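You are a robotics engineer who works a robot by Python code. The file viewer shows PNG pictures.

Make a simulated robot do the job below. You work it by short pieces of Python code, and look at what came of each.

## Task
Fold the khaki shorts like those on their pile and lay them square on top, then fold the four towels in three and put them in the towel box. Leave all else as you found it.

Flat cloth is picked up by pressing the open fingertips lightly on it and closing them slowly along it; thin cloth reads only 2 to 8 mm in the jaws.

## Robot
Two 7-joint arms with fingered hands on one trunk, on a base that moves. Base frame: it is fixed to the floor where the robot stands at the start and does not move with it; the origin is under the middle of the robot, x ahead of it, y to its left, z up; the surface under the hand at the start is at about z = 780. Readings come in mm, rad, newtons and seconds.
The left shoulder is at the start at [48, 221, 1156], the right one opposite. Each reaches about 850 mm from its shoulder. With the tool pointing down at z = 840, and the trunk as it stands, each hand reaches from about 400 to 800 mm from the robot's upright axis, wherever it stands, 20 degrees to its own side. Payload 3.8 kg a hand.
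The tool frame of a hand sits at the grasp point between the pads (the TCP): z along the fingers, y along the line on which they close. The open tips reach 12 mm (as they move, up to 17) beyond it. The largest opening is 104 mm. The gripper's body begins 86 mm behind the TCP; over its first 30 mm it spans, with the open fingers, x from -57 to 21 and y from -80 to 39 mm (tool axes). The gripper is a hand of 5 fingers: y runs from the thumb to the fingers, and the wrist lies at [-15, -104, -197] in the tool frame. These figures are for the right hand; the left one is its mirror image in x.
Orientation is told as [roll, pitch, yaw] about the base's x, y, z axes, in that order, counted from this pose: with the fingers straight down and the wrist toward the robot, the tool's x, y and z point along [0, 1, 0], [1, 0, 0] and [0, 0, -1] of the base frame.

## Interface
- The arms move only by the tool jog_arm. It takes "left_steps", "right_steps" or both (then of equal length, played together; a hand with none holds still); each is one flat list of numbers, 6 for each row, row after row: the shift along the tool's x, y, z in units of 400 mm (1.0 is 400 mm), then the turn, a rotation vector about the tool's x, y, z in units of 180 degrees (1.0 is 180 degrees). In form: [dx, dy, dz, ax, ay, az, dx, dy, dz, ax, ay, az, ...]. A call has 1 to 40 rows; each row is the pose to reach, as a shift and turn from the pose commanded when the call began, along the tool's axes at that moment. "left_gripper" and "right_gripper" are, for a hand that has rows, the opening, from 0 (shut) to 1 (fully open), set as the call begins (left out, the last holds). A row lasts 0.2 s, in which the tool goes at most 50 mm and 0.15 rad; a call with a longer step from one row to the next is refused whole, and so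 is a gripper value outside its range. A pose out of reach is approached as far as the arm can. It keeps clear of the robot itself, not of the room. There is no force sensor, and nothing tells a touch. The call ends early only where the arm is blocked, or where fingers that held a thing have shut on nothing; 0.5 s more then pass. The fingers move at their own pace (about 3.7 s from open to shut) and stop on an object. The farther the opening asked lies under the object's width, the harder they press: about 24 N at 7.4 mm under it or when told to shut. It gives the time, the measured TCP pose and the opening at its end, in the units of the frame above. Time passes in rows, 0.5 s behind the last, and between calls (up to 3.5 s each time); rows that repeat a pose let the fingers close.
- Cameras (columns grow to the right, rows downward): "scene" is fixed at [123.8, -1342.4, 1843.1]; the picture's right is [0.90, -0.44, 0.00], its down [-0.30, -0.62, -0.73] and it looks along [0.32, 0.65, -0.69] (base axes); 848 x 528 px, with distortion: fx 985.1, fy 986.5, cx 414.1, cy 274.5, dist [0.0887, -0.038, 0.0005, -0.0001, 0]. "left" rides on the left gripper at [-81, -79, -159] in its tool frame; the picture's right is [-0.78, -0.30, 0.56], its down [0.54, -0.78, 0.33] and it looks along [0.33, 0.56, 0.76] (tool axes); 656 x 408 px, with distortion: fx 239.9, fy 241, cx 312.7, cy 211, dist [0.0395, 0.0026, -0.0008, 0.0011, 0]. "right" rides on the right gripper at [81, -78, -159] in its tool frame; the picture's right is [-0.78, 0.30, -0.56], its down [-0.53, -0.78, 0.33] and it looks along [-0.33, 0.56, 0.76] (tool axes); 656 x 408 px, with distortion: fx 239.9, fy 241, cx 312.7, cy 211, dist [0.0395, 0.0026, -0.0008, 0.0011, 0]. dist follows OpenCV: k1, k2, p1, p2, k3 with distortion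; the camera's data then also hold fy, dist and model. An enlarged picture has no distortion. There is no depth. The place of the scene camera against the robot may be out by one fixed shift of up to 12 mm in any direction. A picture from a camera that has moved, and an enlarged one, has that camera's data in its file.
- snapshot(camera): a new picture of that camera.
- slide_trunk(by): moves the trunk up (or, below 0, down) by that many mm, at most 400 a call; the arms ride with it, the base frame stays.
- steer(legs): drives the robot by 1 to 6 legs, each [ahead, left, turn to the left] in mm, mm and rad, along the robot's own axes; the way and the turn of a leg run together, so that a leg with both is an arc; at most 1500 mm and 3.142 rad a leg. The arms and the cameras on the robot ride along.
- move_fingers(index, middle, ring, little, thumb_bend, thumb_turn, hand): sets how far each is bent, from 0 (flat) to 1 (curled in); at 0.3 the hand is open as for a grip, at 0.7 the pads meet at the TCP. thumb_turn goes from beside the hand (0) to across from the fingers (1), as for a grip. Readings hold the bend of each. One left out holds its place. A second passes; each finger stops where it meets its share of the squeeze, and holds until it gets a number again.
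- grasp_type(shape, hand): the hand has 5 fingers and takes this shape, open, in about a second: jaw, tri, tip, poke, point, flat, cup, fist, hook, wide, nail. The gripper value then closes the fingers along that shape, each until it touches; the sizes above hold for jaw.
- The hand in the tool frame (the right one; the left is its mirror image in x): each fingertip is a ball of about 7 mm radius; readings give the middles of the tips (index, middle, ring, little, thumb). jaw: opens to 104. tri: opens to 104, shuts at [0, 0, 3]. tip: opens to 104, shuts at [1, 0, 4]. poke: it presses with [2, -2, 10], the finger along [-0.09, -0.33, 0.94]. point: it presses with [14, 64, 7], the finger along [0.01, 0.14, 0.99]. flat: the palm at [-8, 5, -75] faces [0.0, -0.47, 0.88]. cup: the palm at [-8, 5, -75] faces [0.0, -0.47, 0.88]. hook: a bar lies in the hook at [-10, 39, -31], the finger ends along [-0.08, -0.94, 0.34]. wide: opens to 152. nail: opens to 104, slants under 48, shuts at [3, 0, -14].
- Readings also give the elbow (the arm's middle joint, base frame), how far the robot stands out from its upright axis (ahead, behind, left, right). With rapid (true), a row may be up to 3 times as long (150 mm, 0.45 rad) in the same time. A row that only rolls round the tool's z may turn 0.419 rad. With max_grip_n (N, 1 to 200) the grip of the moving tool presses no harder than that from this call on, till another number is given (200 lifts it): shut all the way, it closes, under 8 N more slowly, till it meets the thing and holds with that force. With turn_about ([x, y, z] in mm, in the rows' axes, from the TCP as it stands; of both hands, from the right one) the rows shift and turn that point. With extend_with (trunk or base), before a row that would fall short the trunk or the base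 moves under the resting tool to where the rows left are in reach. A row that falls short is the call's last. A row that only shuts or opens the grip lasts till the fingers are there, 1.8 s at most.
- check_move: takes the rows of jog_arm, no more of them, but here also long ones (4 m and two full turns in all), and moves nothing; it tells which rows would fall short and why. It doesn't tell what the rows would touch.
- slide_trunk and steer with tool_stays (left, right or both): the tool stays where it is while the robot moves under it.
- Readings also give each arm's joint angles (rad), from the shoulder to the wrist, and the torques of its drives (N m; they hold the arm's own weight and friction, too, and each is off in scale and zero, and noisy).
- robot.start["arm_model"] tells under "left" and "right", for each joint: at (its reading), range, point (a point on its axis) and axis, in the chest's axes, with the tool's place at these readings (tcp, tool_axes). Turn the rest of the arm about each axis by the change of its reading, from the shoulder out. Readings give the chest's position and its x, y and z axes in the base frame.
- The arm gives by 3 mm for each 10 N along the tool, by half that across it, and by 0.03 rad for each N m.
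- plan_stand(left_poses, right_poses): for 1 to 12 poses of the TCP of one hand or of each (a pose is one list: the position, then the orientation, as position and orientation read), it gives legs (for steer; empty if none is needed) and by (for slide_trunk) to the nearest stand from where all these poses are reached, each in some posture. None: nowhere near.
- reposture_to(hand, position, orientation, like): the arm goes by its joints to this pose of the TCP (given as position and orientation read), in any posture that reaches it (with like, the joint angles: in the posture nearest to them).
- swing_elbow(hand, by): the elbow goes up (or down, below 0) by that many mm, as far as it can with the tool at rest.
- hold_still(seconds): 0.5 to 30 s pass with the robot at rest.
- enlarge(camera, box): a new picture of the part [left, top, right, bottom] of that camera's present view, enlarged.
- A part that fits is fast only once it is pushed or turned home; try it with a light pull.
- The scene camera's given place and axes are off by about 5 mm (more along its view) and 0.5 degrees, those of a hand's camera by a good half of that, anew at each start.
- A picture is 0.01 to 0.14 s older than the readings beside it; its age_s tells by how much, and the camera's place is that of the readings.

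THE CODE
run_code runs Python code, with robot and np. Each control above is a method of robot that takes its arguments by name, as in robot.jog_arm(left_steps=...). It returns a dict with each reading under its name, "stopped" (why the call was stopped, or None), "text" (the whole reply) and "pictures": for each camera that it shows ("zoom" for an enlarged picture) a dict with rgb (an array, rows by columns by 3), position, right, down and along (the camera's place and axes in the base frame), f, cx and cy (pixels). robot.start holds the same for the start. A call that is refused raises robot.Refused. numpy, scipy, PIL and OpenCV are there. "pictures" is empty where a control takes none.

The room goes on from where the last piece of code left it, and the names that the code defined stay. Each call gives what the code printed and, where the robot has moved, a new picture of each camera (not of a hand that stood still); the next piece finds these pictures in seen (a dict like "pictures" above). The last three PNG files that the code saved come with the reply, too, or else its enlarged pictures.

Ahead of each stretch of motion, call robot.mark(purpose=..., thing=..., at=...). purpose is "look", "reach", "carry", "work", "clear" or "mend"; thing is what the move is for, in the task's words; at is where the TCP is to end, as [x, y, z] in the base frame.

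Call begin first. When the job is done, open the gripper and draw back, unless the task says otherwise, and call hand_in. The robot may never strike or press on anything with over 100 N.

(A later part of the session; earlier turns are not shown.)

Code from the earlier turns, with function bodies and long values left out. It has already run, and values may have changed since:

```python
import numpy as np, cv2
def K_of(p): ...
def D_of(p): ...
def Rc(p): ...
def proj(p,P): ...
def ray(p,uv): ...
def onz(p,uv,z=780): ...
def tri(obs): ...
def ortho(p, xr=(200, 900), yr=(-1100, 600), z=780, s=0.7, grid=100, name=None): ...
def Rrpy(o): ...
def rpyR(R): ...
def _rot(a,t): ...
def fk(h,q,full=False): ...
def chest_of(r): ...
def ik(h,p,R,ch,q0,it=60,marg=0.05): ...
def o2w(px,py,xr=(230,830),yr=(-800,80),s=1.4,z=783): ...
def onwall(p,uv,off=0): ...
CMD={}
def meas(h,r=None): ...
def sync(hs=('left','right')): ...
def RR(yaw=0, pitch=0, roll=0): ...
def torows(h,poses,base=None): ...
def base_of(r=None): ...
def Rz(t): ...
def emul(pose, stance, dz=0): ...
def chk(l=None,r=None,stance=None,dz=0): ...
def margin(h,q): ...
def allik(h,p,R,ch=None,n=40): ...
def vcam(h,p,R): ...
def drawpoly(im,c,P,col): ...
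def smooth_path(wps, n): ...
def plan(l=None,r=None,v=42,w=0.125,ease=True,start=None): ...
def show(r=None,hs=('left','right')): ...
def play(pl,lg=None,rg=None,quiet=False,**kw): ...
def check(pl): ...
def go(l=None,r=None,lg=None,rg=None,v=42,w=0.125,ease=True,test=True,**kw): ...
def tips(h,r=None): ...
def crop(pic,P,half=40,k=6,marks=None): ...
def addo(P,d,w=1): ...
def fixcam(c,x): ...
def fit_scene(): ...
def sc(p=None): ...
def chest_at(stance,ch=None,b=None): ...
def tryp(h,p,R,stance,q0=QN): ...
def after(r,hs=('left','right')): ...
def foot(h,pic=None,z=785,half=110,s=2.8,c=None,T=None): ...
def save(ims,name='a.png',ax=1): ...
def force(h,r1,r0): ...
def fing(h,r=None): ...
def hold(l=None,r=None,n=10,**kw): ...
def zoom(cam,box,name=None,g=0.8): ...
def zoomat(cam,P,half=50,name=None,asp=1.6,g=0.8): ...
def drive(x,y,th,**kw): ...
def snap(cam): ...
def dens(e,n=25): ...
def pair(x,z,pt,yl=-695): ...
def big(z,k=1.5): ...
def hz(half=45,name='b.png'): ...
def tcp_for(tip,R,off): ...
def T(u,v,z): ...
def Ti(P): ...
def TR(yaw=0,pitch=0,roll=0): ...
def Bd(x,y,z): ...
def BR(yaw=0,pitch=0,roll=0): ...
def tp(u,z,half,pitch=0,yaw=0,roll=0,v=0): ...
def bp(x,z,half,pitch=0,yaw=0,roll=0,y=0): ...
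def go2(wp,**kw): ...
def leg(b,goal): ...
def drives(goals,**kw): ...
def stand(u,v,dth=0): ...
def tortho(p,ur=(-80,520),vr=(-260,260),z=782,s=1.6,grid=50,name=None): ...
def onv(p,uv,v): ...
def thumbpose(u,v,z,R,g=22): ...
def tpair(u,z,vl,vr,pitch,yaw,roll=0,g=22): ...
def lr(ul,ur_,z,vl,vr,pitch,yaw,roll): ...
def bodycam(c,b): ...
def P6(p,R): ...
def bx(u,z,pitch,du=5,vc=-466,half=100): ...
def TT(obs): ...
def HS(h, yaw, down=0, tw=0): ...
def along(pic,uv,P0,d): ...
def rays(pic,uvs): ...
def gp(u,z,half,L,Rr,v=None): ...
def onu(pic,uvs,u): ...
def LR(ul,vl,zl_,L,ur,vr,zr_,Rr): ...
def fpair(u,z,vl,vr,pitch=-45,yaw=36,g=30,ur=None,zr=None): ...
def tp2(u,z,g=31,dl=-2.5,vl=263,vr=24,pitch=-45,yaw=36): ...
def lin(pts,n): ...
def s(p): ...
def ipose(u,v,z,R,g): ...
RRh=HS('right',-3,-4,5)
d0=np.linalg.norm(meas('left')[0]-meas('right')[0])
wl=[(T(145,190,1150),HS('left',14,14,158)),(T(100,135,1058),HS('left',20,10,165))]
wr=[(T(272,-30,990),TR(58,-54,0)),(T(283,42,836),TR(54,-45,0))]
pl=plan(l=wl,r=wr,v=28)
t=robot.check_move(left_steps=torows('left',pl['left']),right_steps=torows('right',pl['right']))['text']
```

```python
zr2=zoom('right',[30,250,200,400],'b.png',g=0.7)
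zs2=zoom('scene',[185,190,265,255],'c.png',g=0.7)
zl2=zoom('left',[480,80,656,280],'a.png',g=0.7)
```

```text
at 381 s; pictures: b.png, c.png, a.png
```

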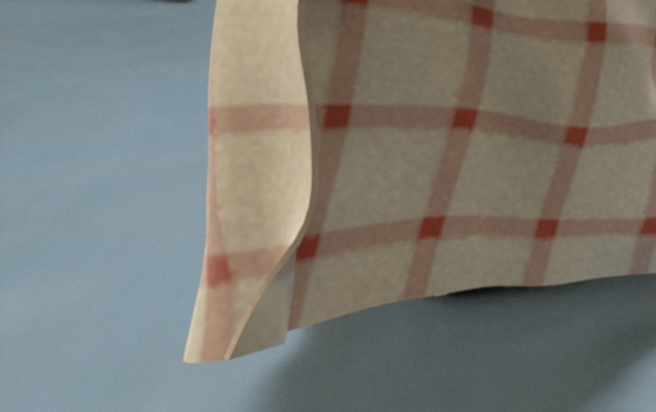

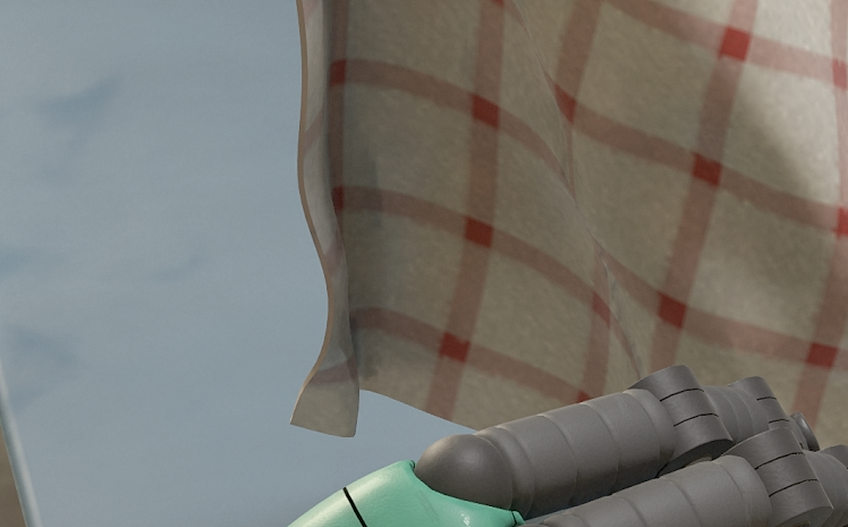

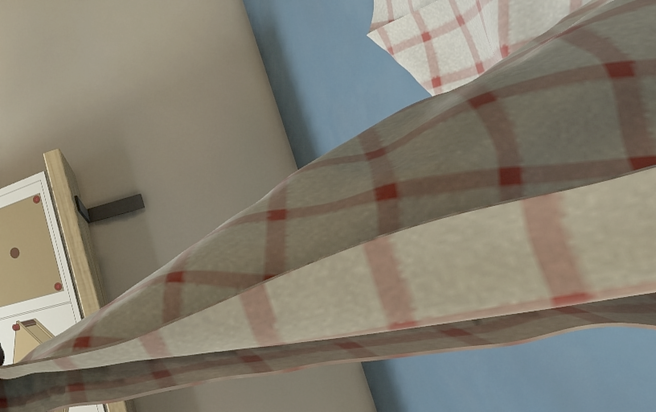

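```python
Z=sc(zs2)
for n,a,b in (('tip',(228,360),(292,424)),('strip right bottom',(285,343),(354,436)),('s1 end',(295,250),(329,285)),('s2 end',(310,118),(302,160)),('main x1',(308,247),(453,347)),('main x2',(338,117),(478,232)),('m2x1',(431,227),(585,398)),('m2x2',(464,118),(603,300))):
    print(n,TT([(zr2,a),(Z,b)]))
print(onu(zr2,[(183,361),(218,268),(212,120)],80).round())
```

```text
tip ([49.0, 127.6, 829.8], [1.0, 1.0])
strip right bottom ([59.9, 125.8, 824.6], [1.3, 1.3])
s1 end ([61.0, 128.8, 850.6], [8.8, 8.8])
s2 end ([61.8, 128.2, 879.7], [10.7, 10.7])
main x1 ([82.8, 138.4, 830.5], [1.4, 1.4])
main x2 ([91.2, 136.9, 859.0], [1.0, 1.0])
m2x1 ([104.5, 122.4, 823.3], [2.0, 2.0])
m2x2 ([110.5, 116.8, 851.7], [1.6, 1.6])
[[ 80. 165. 801.]
 [ 80. 156. 825.]
 [ 80. 156. 862.]]
at 381 s; pictures: none, as the robot has not moved
```

```python
RRh=HS('right',70,10,20)
robot.mark(purpose='reach',thing='white towel',at=list(T(62,143,877)))
go(l=[(T(101,135,1070),HS('left',20,10,165)),(T(102,135,1083),HS('left',20,10,165))],r=[(T(72,42,886),HS('right',54,18,38)),(T(50,92,883),RRh)],v=20,rg=0.22)
print(Ti(tips('right')).round())
for h in ('left','right'): seen[h]=snap(h)
zr2=zoomat('right',T(60,128,878),60,'b.png',g=0.65)
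zs2=zoomat('scene',T(62,128,878),42,'c.png',g=0.7)
```

```text
left [ 394.  -160.3 1082.7] [ 79.6 -14.5 -74.1] err [-0.3 -2.3 -0.3] w 0.0 q [ 1.57  0.4  -1.66  2.39 -0.2  -1.72  0.31] elb [ 324.  193. 1112.]
right [ 337.  -196.2  882.3] [ 79.6 -19.7 -23.3] err [-0.5 -1.6 -0.7] w 22.2 q [-0.47  0.44 -0.14  2.19 -0.82  0.29  2.28] elb [-156. -405.  917.]
t 383.3 base [-37.5, -75.2, -0.12] chest [-27.8, -75.8, 1157.7] stopped None
[[ 66.  92. 894.]
 [ 70.  87. 878.]
 [ 74.  78. 864.]
 [ 75.  63. 853.]
 [ 33.  98. 875.]]
at 383 s; pictures: scene, right, left, b.png, c.png
```

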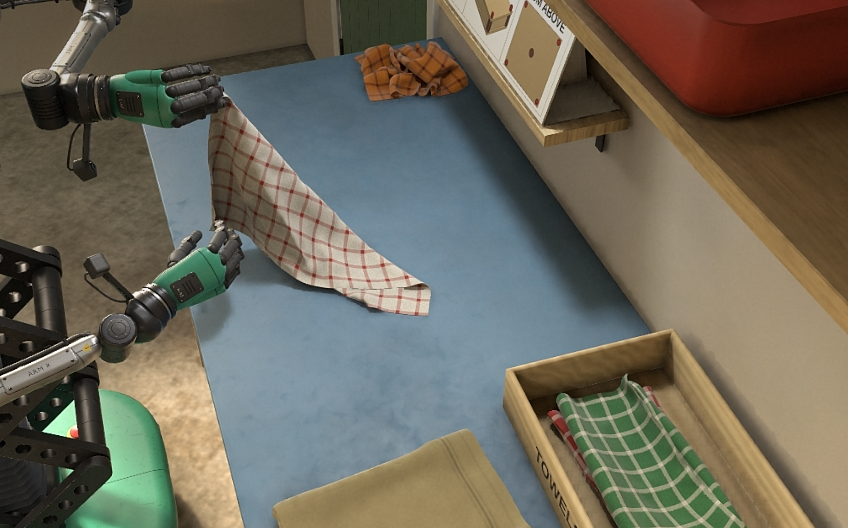

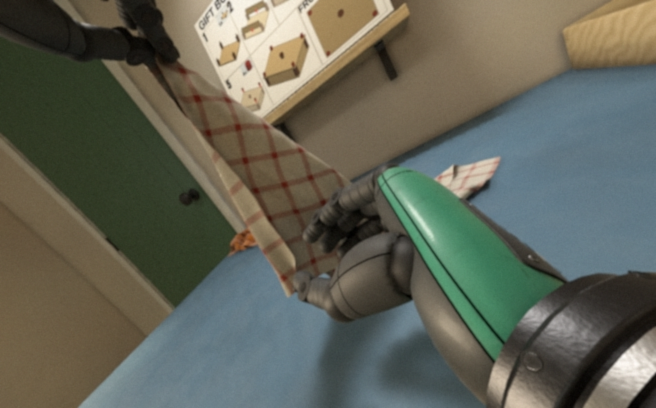

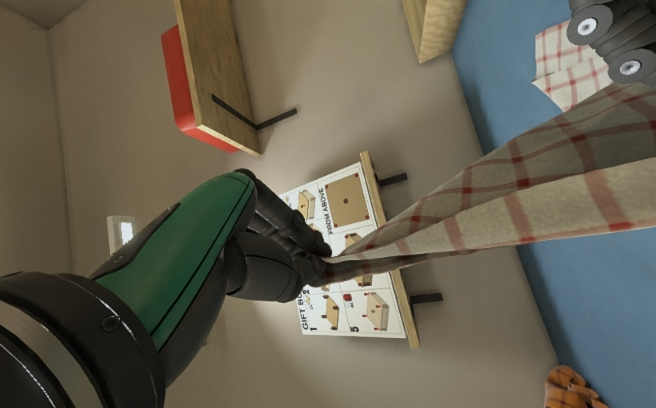

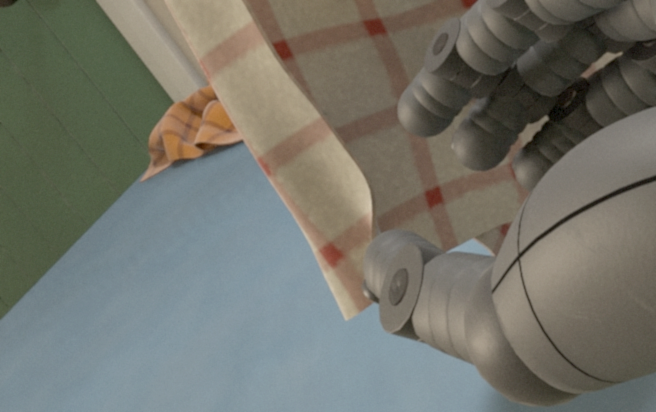

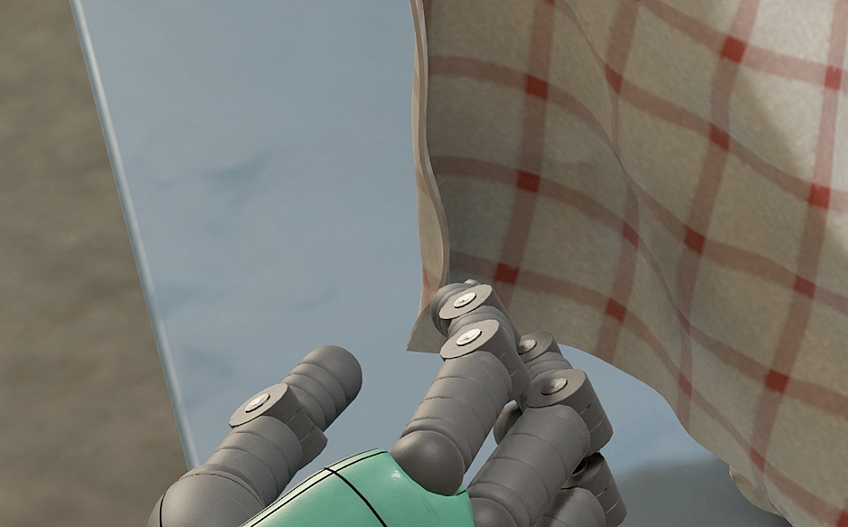

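```python
Z=sc(zs2)
for n,a,b in (('main x1',(433,197),(505,273)),('main x2',(375,28),(528,181))):
    print(n,TT([(zr2,a),(Z,b)]))
print('edge',TT([(zr2,(327,122)),(Z,(432,165))]),TT([(zr2,(373,225)),(Z,(447,262))]),TT([(zr2,(255,28)),(Z,(424,55))]))
for u in (60,66): print(u,onu(zr2,[(327,122),(373,225),(262,165),(322,255),(345,320)],u).round().tolist())
c,rs=rays(Z,[(432,165),(447,262),(409,350)])
for r in rs: print((c+r*(128-c[1])/r[1]).round())
```

```text
main x1 ([80.3, 117.9, 867.1], [8.9, 8.9])
main x2 ([88.3, 104.4, 911.9], [3.0, 3.0])
edge ([69.3, 124.1, 902.2], [7.0, 7.0]) ([68.1, 129.4, 869.1], [5.8, 5.8]) ([73.3, 129.0, 932.2], [6.6, 6.6])
60 [[60.0, 111.0, 901.0], [60.0, 118.0, 870.0], [60.0, 137.0, 897.0], [60.0, 139.0, 866.0], [60.0, 147.0, 843.0]]
66 [[66.0, 116.0, 899.0], [66.0, 124.0, 866.0], [66.0, 143.0, 895.0], [66.0, 145.0, 862.0], [66.0, 153.0, 839.0]]
[ 68. 128. 908.]
[ 67. 128. 878.]
[ 54. 128. 853.]
at 383 s; pictures: none, as the robot has not moved
```

```python
go(r=[(T(62,115,877),RRh),(T(67,140,873),RRh)],v=11)
print(Ti(tips('right')).round())
for h in ('left','right'): seen[h]=snap(h)
zr2=zoomat('right',meas('right')[0],55,'b.png',g=0.65)
zs2=zoomat('scene',T(66,135,875),42,'c.png',g=0.7)
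```

```text
right [ 360.3 -149.7  872.7] [ 79.6 -19.8 -23.4] err [ 0.2 -0.8 -0.3] w 22.2 q [-0.34  0.39 -0.31  2.12 -0.86  0.19  2.24] elb [-126. -390.  896.]
t 385.1 base [-37.5, -75.2, -0.12] chest [-27.8, -75.8, 1157.7] stopped None
[[ 84. 141. 884.]
 [ 88. 136. 869.]
 [ 92. 127. 854.]
 [ 93. 112. 844.]
 [ 50. 147. 866.]]
at 385 s; pictures: scene, right, b.png, c.png
```

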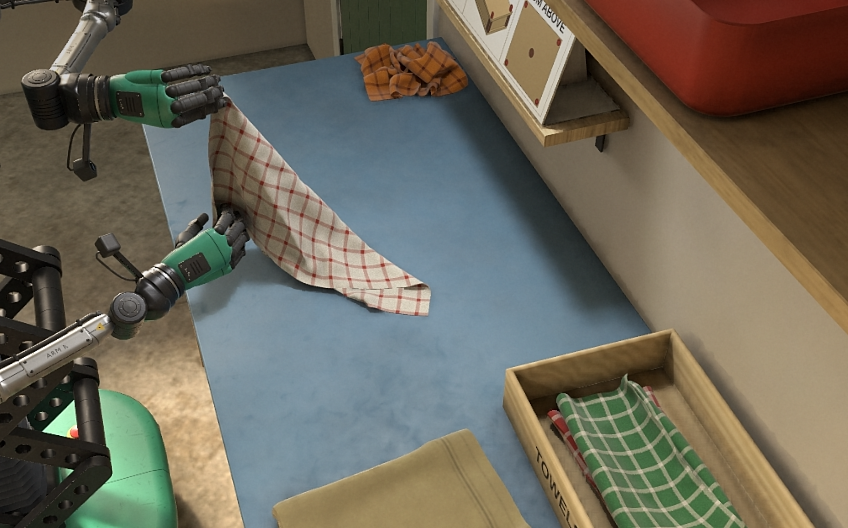

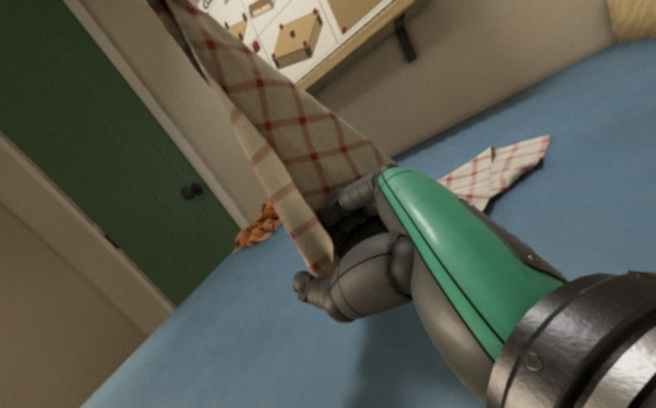

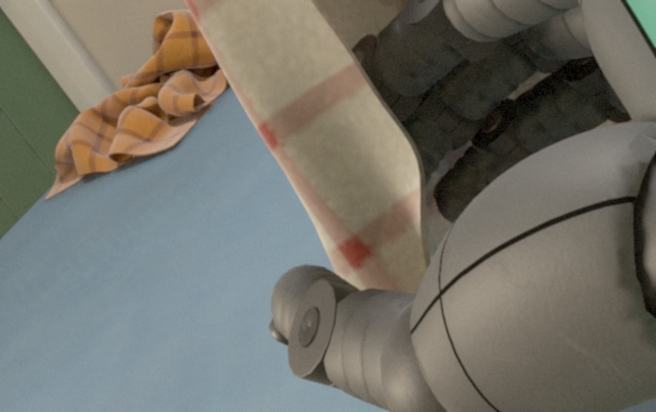

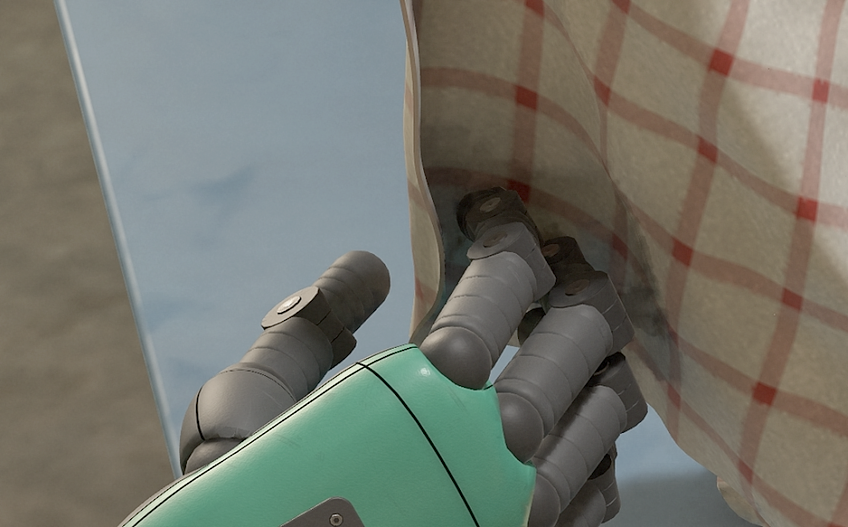

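```python
hold(r=(T(66,139,873),RRh),n=5,rg=0)
fing('right')
print(np.linalg.norm(meas('left')[0]-meas('right')[0]))
for h in ('left','right'): seen[h]=snap(h)
zr2=zoomat('right',meas('right')[0],55,'b.png',g=0.65)
```

```text
right [ 359.1 -151.3  872.5] [ 79.6 -19.8 -23.4] err [ 0.1 -1.5 -0.5] w 0.0 q [-0.34  0.39 -0.3   2.12 -0.86  0.2   2.23] elb [-127. -390.  897.]
t 387.6 base [-37.5, -75.2, -0.12] chest [-27.8, -75.8, 1157.7] stopped None
  right w 0.0 bend [0.66, 0.72, 0.72, 0.72, 0.7, 1.0] tips [[7, 7, 5], [-12, -1, 3], [-27, 0, 0], [-43, 2, -13], [1, -5, 2]]
213.18119053987846
at 388 s; pictures: scene, right, b.png
```

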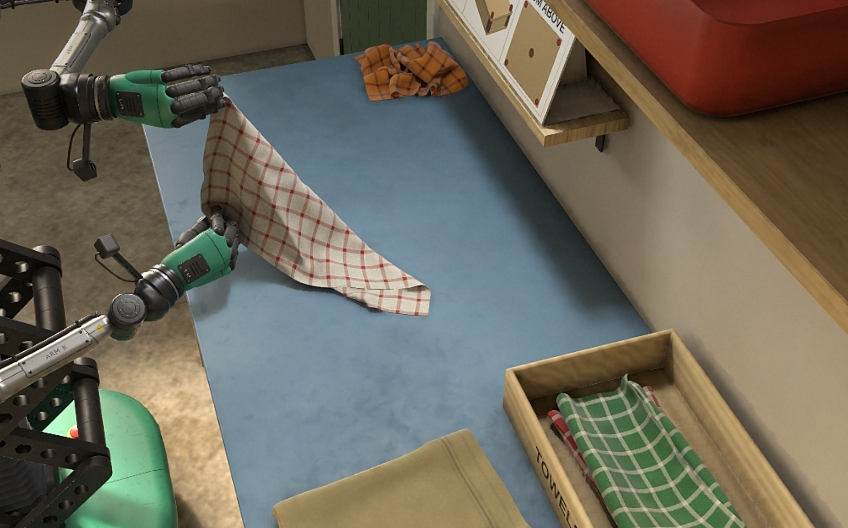

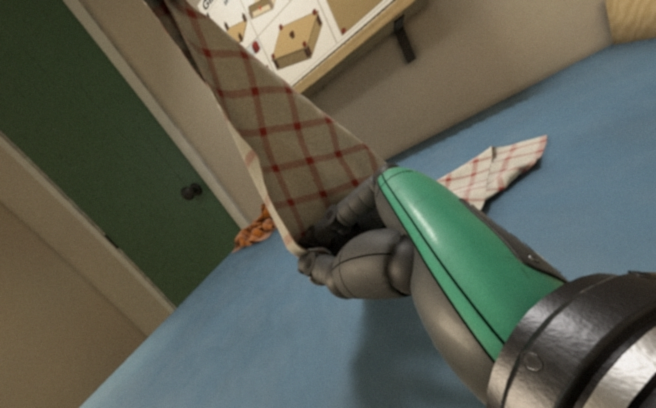

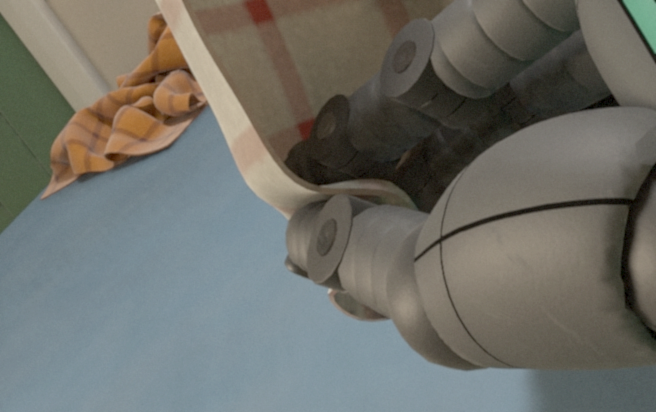

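```python
VC=166
wl=[(T(112,185,1140),HS('left',12,18,145)),(T(128,240,1205),HS('left',-2,34,112)),(T(140,VC+107,1255),TR(-10,-40,-18))]
wr=[(T(85,95,955),HS('right',52,20,32)),(T(118,62,1100),HS('right',34,36,50)),(T(140,VC-107,1255),TR(10,-40,18))]
pl=plan(l=wl,r=wr,v=36)
print([round(np.linalg.norm(a[0]-b[0])) for a,b in zip(pl['left'],pl['right'])])
t=robot.check_move(left_steps=torows('left',pl['left']),right_steps=torows('right',pl['right']))['text'];print(t.split('\n')[0])
if 'every row is in reach' in t and max(np.linalg.norm(a[0]-b[0]) for a,b in zip(pl['left'],pl['right']))<216:
    robot.mark(purpose='work',thing='white towel',at=list(wr[-1][0]))
    play(pl)
```

```text
[211, 208, 208, 207, 206, 207, 207, 207, 206, 206, 207, 209, 212, 214]
left hand would fall short: row 3, 4, 5, 6, 7, 8, 9, 10, 11, 12, 13 (row 3: joint 4 at its end (1 is at the shoulder); short by 11.0 mm and 0.052 rad; another posture of the arm reaches the last pose; with extend_with the robot looks for a place from which the rows are in reach)
at 392 s; pictures: scene
```

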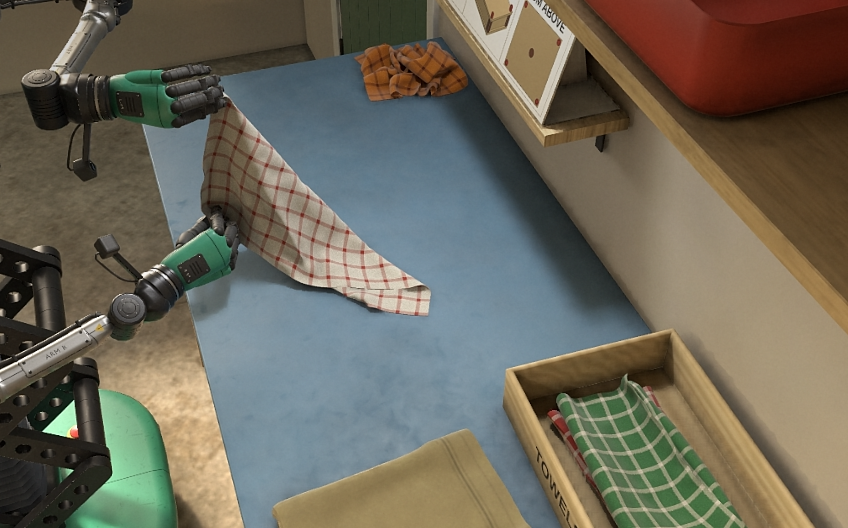

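```python
wl=[(T(160,170,1135),HS('left',14,18,150)),(T(185,232,1200),HS('left',0,36,115)),(T(160,VC+107,1255),TR(-10,-38,-18))]
wr=[(T(122,92,945),HS('right',54,18,30)),(T(168,56,1092),HS('right',36,36,48)),(T(160,VC-107,1255),TR(10,-38,18))]
pl=plan(l=wl,r=wr,v=36)
print([round(np.linalg.norm(a[0]-b[0])) for a,b in zip(pl['left'],pl['right'])])
t=robot.check_move(left_steps=torows('left',pl['left']),right_steps=torows('right',pl['right']))['text'];print(t.split('\n')[0])
if 'every row is in reach' in t and max(np.linalg.norm(a[0]-b[0]) for a,b in zip(pl['left'],pl['right']))<216:
    robot.mark(purpose='work',thing='white towel',at=list(wr[-1][0]))
    play(pl)
```

```text
[212, 211, 210, 207, 206, 206, 207, 208, 206, 206, 207, 209, 212, 214]
every row is in reach
left [ 468.3  -30.5 1254.8] [-17.7 -38.1 -17.1] err [ 0.1 -2.6 -0.2] w 0.0 q [ 1.5   1.02 -0.71  2.24  1.02 -1.16  1.  ] elb [ 235.  356. 1142.]
right [ 442.5 -241.7 1254.3] [ 18.1 -38.    3.4] err [-0.4 -1.3 -0.7] w 0.0 q [ 1.37  0.94 -0.55  2.24  0.99 -1.24  0.93] elb [ 137. -547. 1117.]
t 398.6 base [-37.5, -75.2, -0.12] chest [-28.2, -75.6, 1158.9] stopped None
at 399 s; pictures: scene, right, left
```

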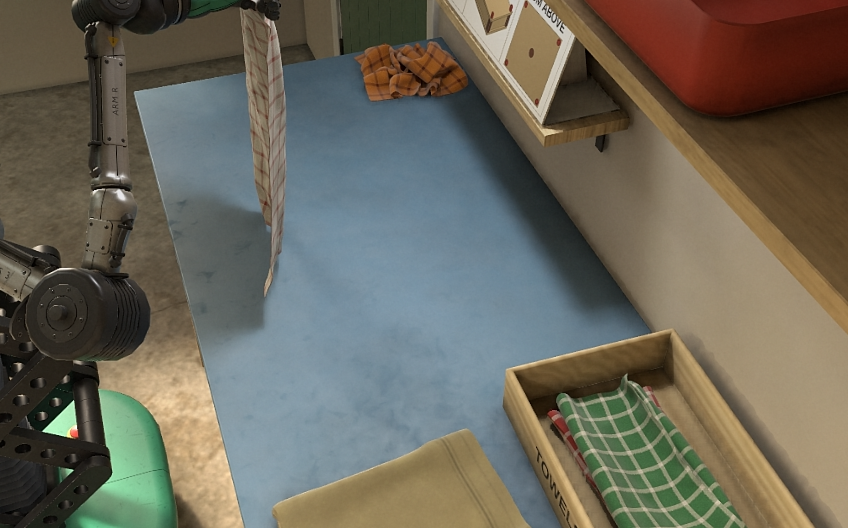

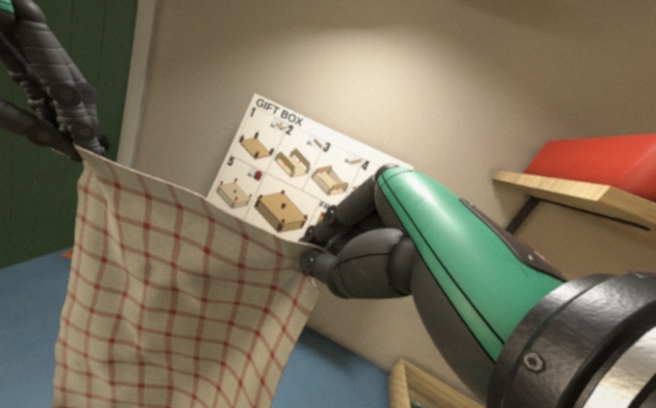

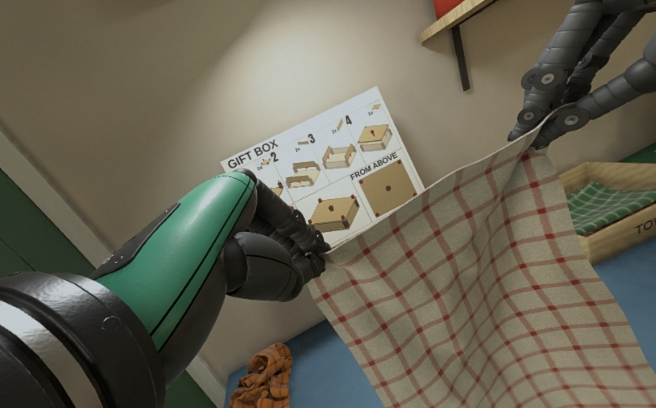

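```python
for h in ('left','right'): seen[h]=snap(h)
zl=zoom('left',[280,80,656,408],None,g=0.7)
zr=zoom('right',[30,120,380,408],None,g=0.7)
save([cv2.resize(zl['g'],None,fx=1.5,fy=1.5),cv2.resize(zr['g'],None,fx=1.5,fy=1.5)],'a.png',ax=0)
zs=zoom('scene',[130,0,450,310],'b.png')
```

```text
at 401 s; pictures: a.png, b.png
```

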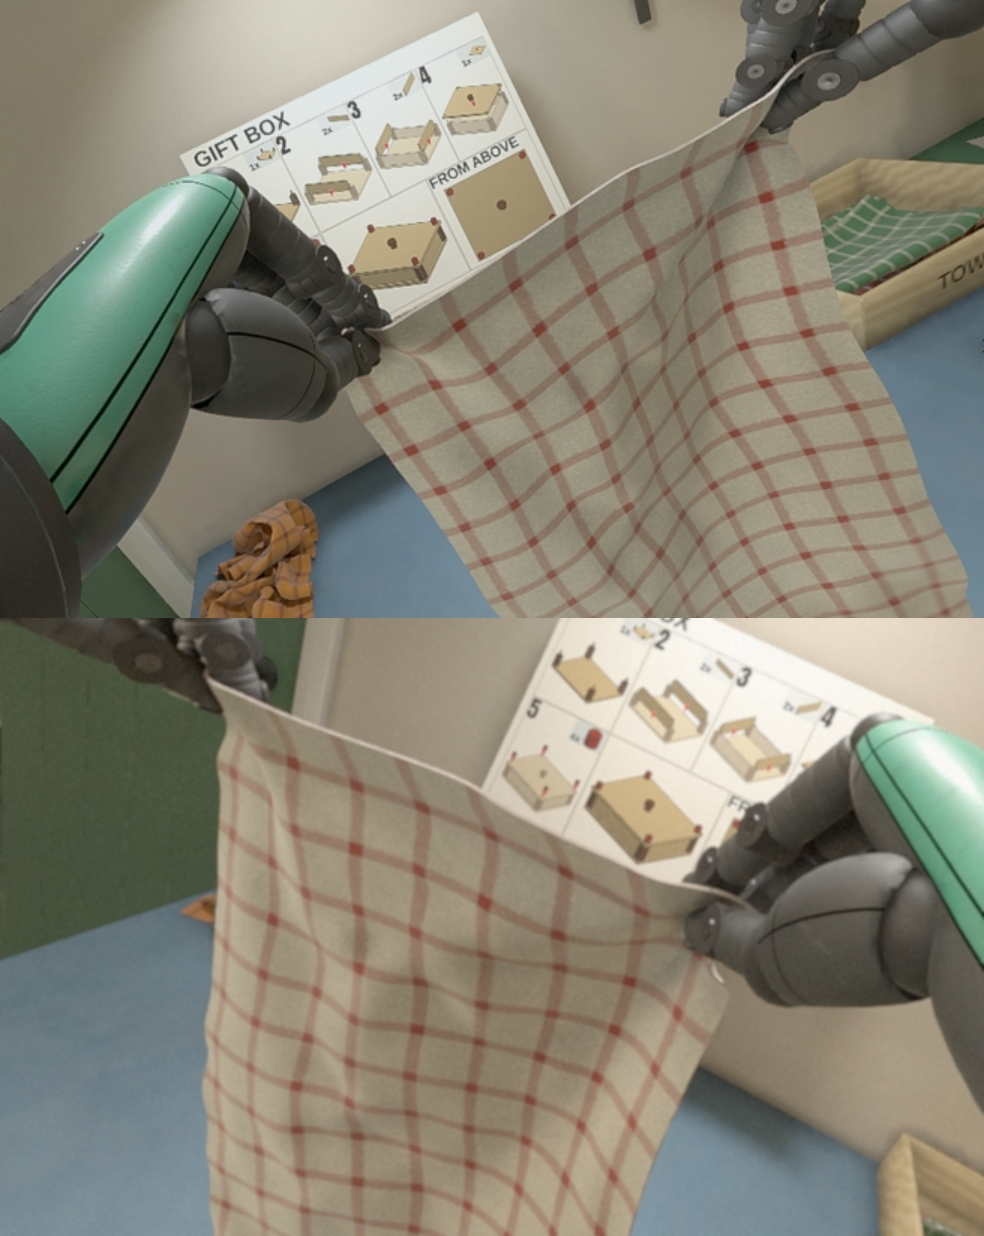

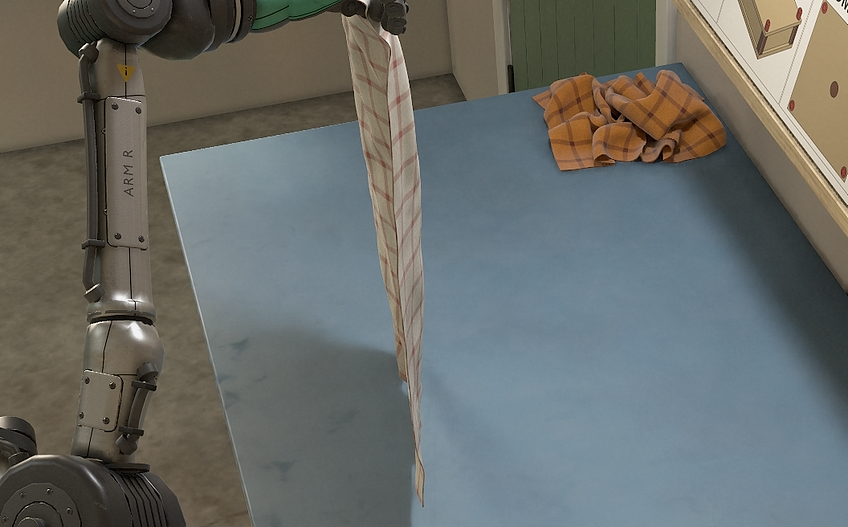

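```python
c,rs=rays(sc(zs),[(422,507)])
for v in (20,30,40): print((c+rs[0]*(v-c[1])/rs[0][1]).round())
robot.mark(purpose='work',thing='white towel',at=list(T(330,VC,945)))
drives([stand(-535,VC)]); sync()
b=Ti([*base_of()[:2],0])[0];print(b.round(),Ti(meas('left')[0]).round())
go2([gp(b[0]+478,1195,107,(-12,-24,-12),(13,-24,9)),gp(b[0]+465,1120,107,(-14,-8,-9),(15,-8,5))],v=36)
S=snap('scene')
```

```text
[147.  20. 776.]
[148.  30. 766.]
[150.  40. 756.]
asked [-2.34581e+02 -5.18220e+01 -1.19000e-01] got [-236.8, -49.3, -0.125] None t 403.1
[-538.  168.    0.] [[ -34.  270. 1253.]]
left [ 2.3420e+02 -1.0000e-01  1.1218e+03] [ -8.8  -8.3 -20.7] err [-3.1  0.2  1.8] w 0.0 q [ 1.48  0.96 -0.85  2.23  1.23 -1.5   0.96] elb [  54.  364. 1133.]
right [ 208.7 -211.8 1121.6] [ 5.2 -8.3  8.1] err [-3.3  1.   1.6] w 0.0 q [ 1.41  0.86 -0.76  2.22  1.15 -1.62  0.89] elb [ -37. -507. 1115.]
t 404.9 base [-236.8, -49.3, -0.125] chest [-224.4, -51.9, 1159.3] stopped None
at 405 s; pictures: scene, right, left
```

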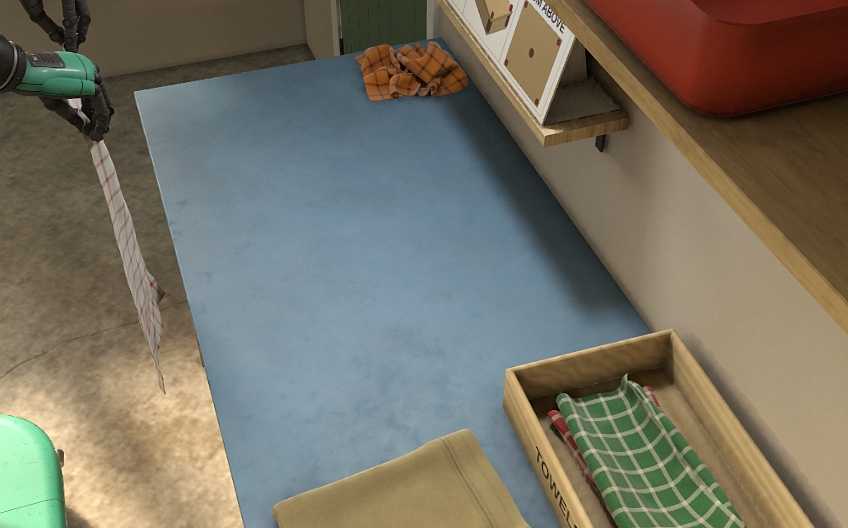

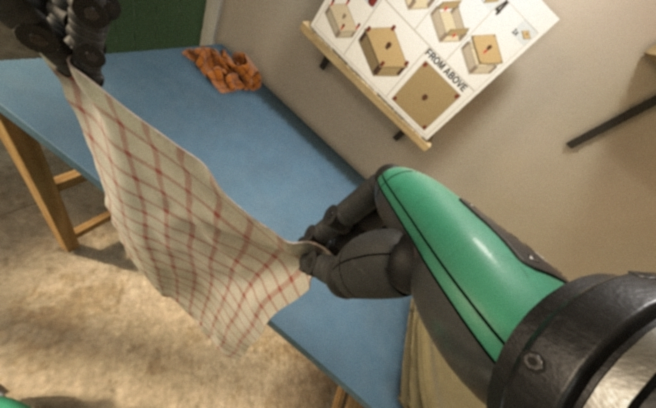

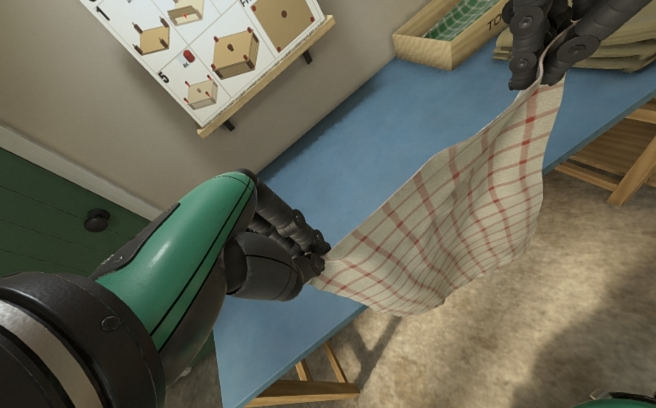

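```python
import inspect
print(VC, base_of())
show()
p=snap('scene'); 
from PIL import Image
Image.fromarray(p['rgb']).save('s.png')
```

```text
166 [-2.368e+02 -4.930e+01 -1.250e-01]
left [ 2.3420e+02 -1.0000e-01  1.1218e+03] [ -8.8  -8.3 -20.7] err [-3.1  0.2  1.8] w 0.0 q [ 1.48  0.96 -0.85  2.23  1.23 -1.5   0.96] elb [  54.  364. 1133.]
right [ 208.7 -211.8 1121.6] [ 5.2 -8.3  8.1] err [-3.3  1.   1.6] w 0.0 q [ 1.41  0.86 -0.76  2.22  1.15 -1.62  0.89] elb [ -37. -507. 1115.]
t 404.9 base [-236.8, -49.3, -0.125] chest [-224.4, -51.9, 1159.3] stopped None
at 407 s; pictures: s.png
```

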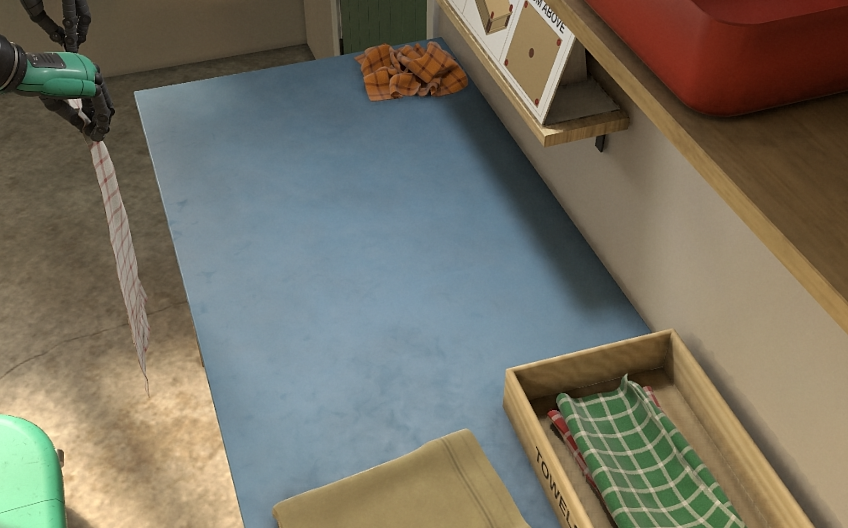

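```python
robot.mark(purpose='work',thing='white towel',at=T(335,VC,945).tolist())
drives([stand(-370,VC)]); sync()
print(Ti(CMD['left'][0]),Ti(CMD['right'][0]))
L_=(-14,-8,-9);R_=(15,-8,5)
go2([gp(180,1040,107,L_,R_),gp(275,965,107,L_,R_),gp(335,945,107,L_,R_)])
show()
```

```text
asked [-70.742 -71.358  -0.119] got [-71.9, -72.9, -0.118] None t 409.5
[[  89.65899073  274.24515562 1120.9       ]] [[  90.84200366   60.78363572 1120.9       ]]
left [640.5 -49.7 945.4] [ -9.3  -7.9 -20.9] err [-1.5 -1.1  0.4] w 0.0 q [ 1.34  0.51 -1.06  1.22  1.02 -0.97  0.42] elb [ 272.  232. 1073.]
right [ 615.7 -260.   944.9] [ 5.2 -7.9  8.4] err [-0.9  1.1 -0.1] w 0.0 q [ 1.3   0.48 -0.98  1.24  0.9  -1.03  0.39] elb [ 193. -438. 1063.]
t 411.9 base [-72.0, -72.9, -0.118] chest [-60.8, -72.5, 1159.4] stopped None
left [640.5 -49.7 945.4] [ -9.3  -7.9 -20.9] err [-1.5 -1.1  0.4] w 0.0 q [ 1.34  0.51 -1.06  1.22  1.02 -0.97  0.42] elb [ 272.  232. 1073.]
right [ 615.7 -260.   944.9] [ 5.2 -7.9  8.4] err [-0.9  1.1 -0.1] w 0.0 q [ 1.3   0.48 -0.98  1.24  0.9  -1.03  0.39] elb [ 193. -438. 1063.]
t 411.9 base [-72.0, -72.9, -0.118] chest [-60.8, -72.5, 1159.4] stopped None
at 412 s; pictures: scene, right, left
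```

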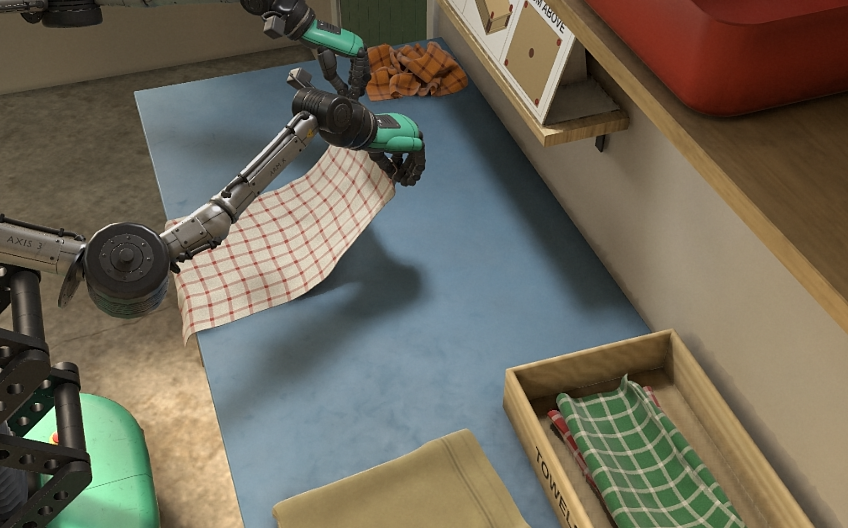

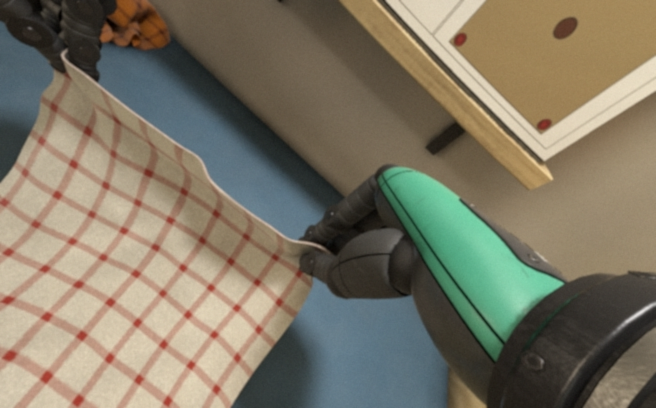

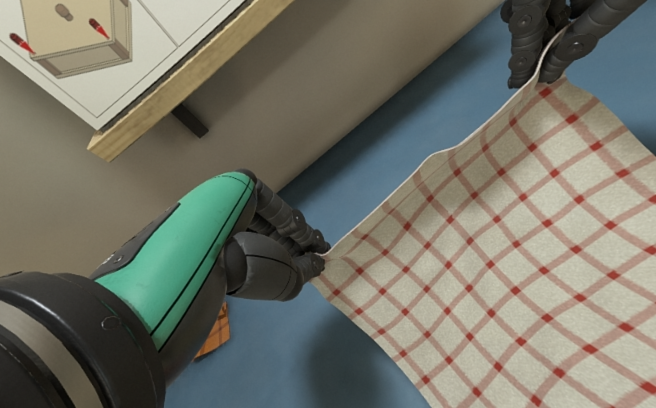

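```python
a=zoom('scene',[130,200,330,370],'a.png')
```

```text
at 413 s; pictures: a.png
```

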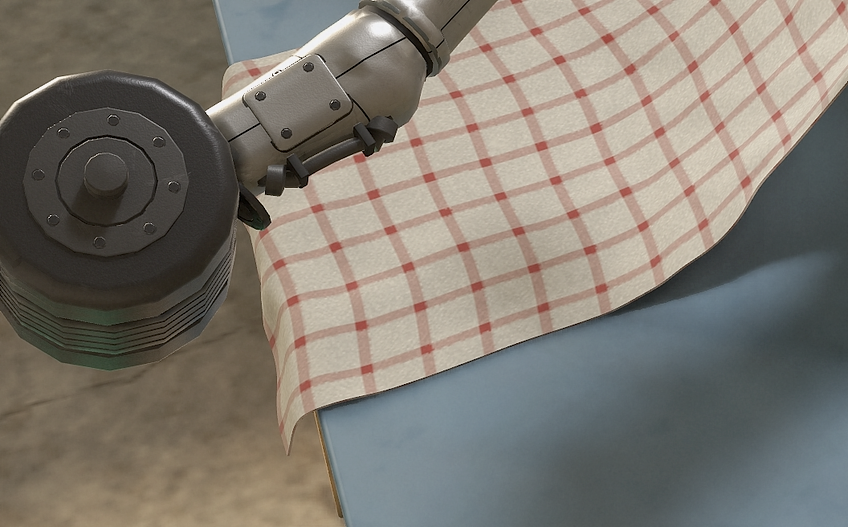

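```python
pts=[(315,410),(367,369),(428,349),(486,328),(544,309),(601,289),(305,386),(292,300),(351,286),(410,267),(361,326),(420,306),(440,372),(600,316),(232,65),(258,72)]
print(np.round(Ti(onz(a,pts,782)),1))
def onv(pic,uvs,v):
    c,rs=rays(pic,uvs);return np.array([c+r*(v-c[1])/r[1] for r in rs])
for v in (25,30,35): print(v,onv(a,[(288,457),(292,430),(300,416)],v).round(1))
b=tortho(sc(),(-80,420),(-20,340),782,2.0,50,'b.png')
```

```text
[[-3.000e-01 -2.410e+01  7.820e+02]
 [ 2.810e+01 -5.400e+00  7.820e+02]
 [ 5.860e+01 -1.800e+00  7.820e+02]
 [ 8.830e+01  3.000e+00  7.820e+02]
 [ 1.180e+02  6.500e+00  7.820e+02]
 [ 1.479e+02  1.100e+01  7.820e+02]
 [-2.000e+00 -6.800e+00  7.820e+02]
 [ 2.200e+00  5.370e+01  7.820e+02]
 [ 3.150e+01  5.390e+01  7.820e+02]
 [ 6.180e+01  5.770e+01  7.820e+02]
 [ 3.090e+01  2.450e+01  7.820e+02]
 [ 6.090e+01  2.870e+01  7.820e+02]
 [ 6.090e+01 -1.900e+01  7.820e+02]
 [ 1.428e+02 -7.300e+00  7.820e+02]
 [ 2.900e+00  2.430e+02  7.820e+02]
 [ 1.510e+01  2.326e+02  7.820e+02]]
25 [[-17.   25.  704.2]
 [-12.1  25.  722.3]
 [ -6.9  25.  730.7]]
30 [[-17.   30.  699. ]
 [-12.1  30.  717.2]
 [ -6.8  30.  725.6]]
35 [[-16.9  35.  693.8]
 [-12.   35.  712.1]
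 [ -6.7  35.  720.5]]
at 413 s; pictures: b.png
```

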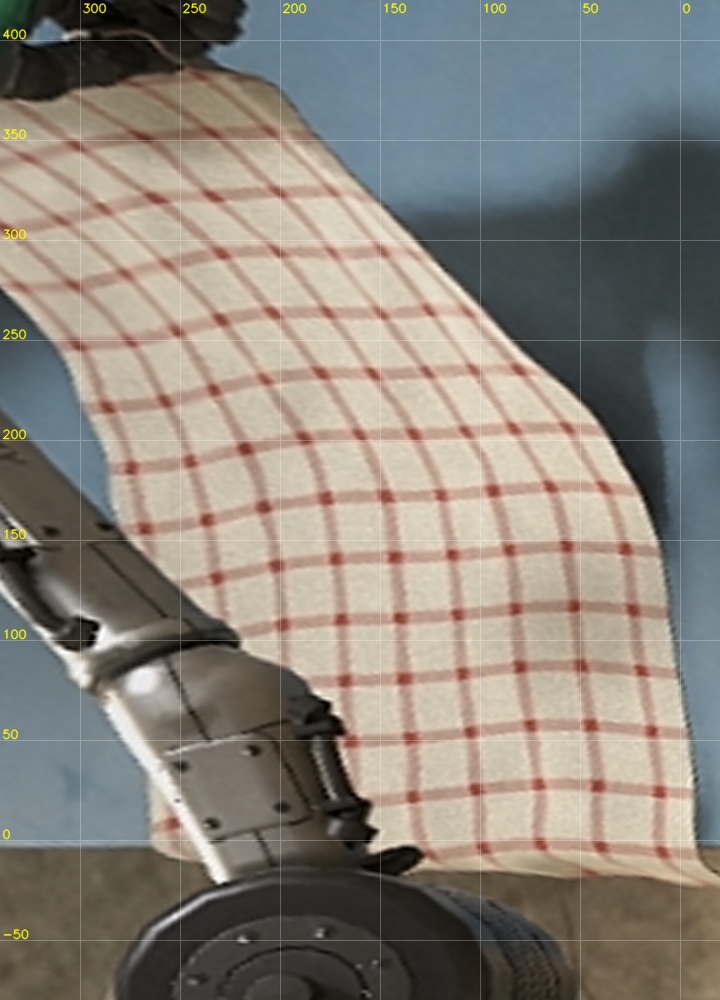

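```python
a=sc(a)
print(np.round(Ti(onz(a,pts,782)),1))
for v in (-12,-8,0): print(v,onv(a,[(288,457),(292,430),(300,416)],v).round(1))
seen['left']=snap('left');seen['right']=snap('right')
ims=[]
for cam,h in (('left','left'),('right','right'),('right','left'),('left','right')):
    z=zoomat(cam,meas(h)[0]+np.array([0,0,-25]),60); ims.append(z['g'])
save([np.concatenate(ims[:2],1),np.concatenate(ims[2:],1)],'a.png',0)
z=zoom('scene',[290,90,450,220],'b.png')
```

```text
[[ -3.9  -9.6 782. ]
 [ 24.9   9.4 782. ]
 [ 55.7  13.1 782. ]
 [ 85.7  17.9 782. ]
 [115.7  21.5 782. ]
 [145.9  26.  782. ]
 [ -5.7   8.  782. ]
 [ -1.6  69.6 782. ]
 [ 28.1  69.7 782. ]
 [ 58.7  73.5 782. ]
 [ 27.6  39.9 782. ]
 [ 57.9  44.1 782. ]
 [ 58.1  -4.4 782. ]
 [140.8   7.4 782. ]
 [ -1.5 262.4 782. ]
 [ 10.9 251.8 782. ]]
-12 [[-21.3 -12.  757.4]
 [-16.5 -12.  774.8]
 [-11.4 -12.  782.8]]
-8 [[-21.3  -8.  753.3]
 [-16.5  -8.  770.8]
 [-11.4  -8.  778.8]]
0 [[-21.3   0.  745.1]
 [-16.5   0.  762.7]
 [-11.3   0.  770.8]]
at 413 s; pictures: a.png, b.png
```

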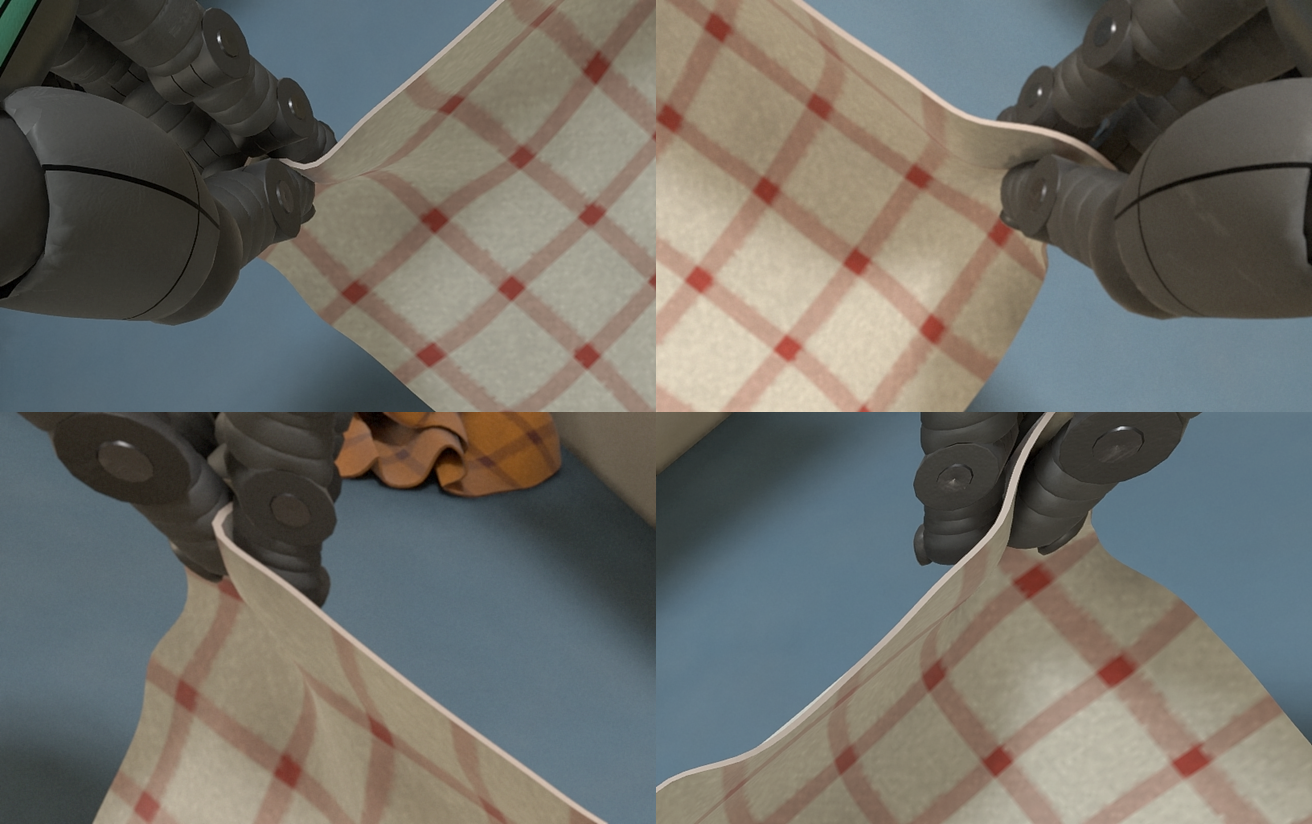

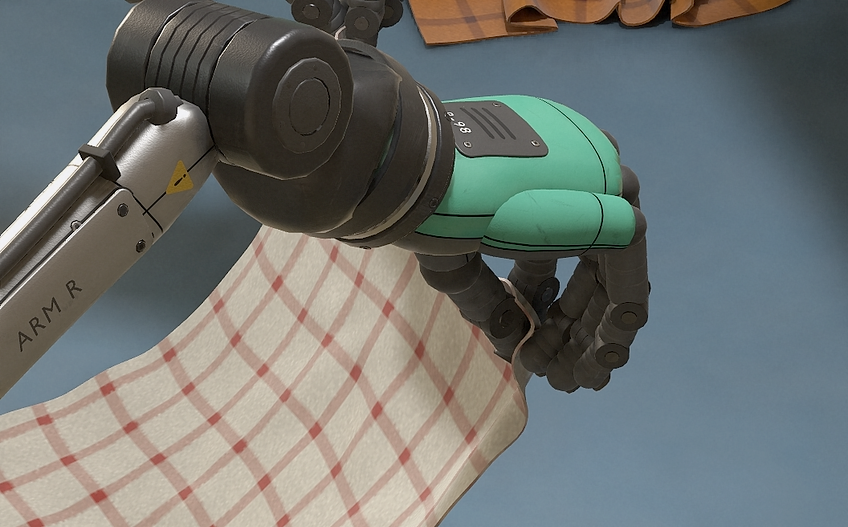

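```python
robot.mark(purpose='work',thing='white towel',at=T(345,136,945).tolist())
go2([LR(350,243,945,L_,337,29,945,R_)],v=12)
show()
seen['scene']=snap('scene')
a=sc(zoom('scene',[130,200,330,370],'a.png'))
b=tortho(sc(seen['scene']),(-80,420),(-40,340),782,2.0,50,'b.png')
```

```text
left [651.8 -81.8 945. ] [ -9.2  -7.9 -20.8] err [-1.5 -1.6  0. ] w 0.0 q [ 1.38  0.4  -1.07  1.1   0.99 -0.96  0.42] elb [ 282.  199. 1078.]
right [ 614.5 -289.9  945. ] [ 5.1 -8.1  8.4] err [-0.6  1.2  0. ] w 0.0 q [ 1.29  0.52 -0.96  1.24  0.94 -1.02  0.33] elb [ 185. -450. 1063.]
t 413.8 base [-72.0, -72.9, -0.118] chest [-60.7, -72.8, 1159.3] stopped None
left [651.8 -81.8 945. ] [ -9.2  -7.9 -20.8] err [-1.5 -1.6  0. ] w 0.0 q [ 1.38  0.4  -1.07  1.1   0.99 -0.96  0.42] elb [ 282.  199. 1078.]
right [ 614.5 -289.9  945. ] [ 5.1 -8.1  8.4] err [-0.6  1.2  0. ] w 0.0 q [ 1.29  0.52 -0.96  1.24  0.94 -1.02  0.33] elb [ 185. -450. 1063.]
t 413.8 base [-72.0, -72.9, -0.118] chest [-60.7, -72.8, 1159.3] stopped None
at 414 s; pictures: scene, right, left, a.png, b.png
```

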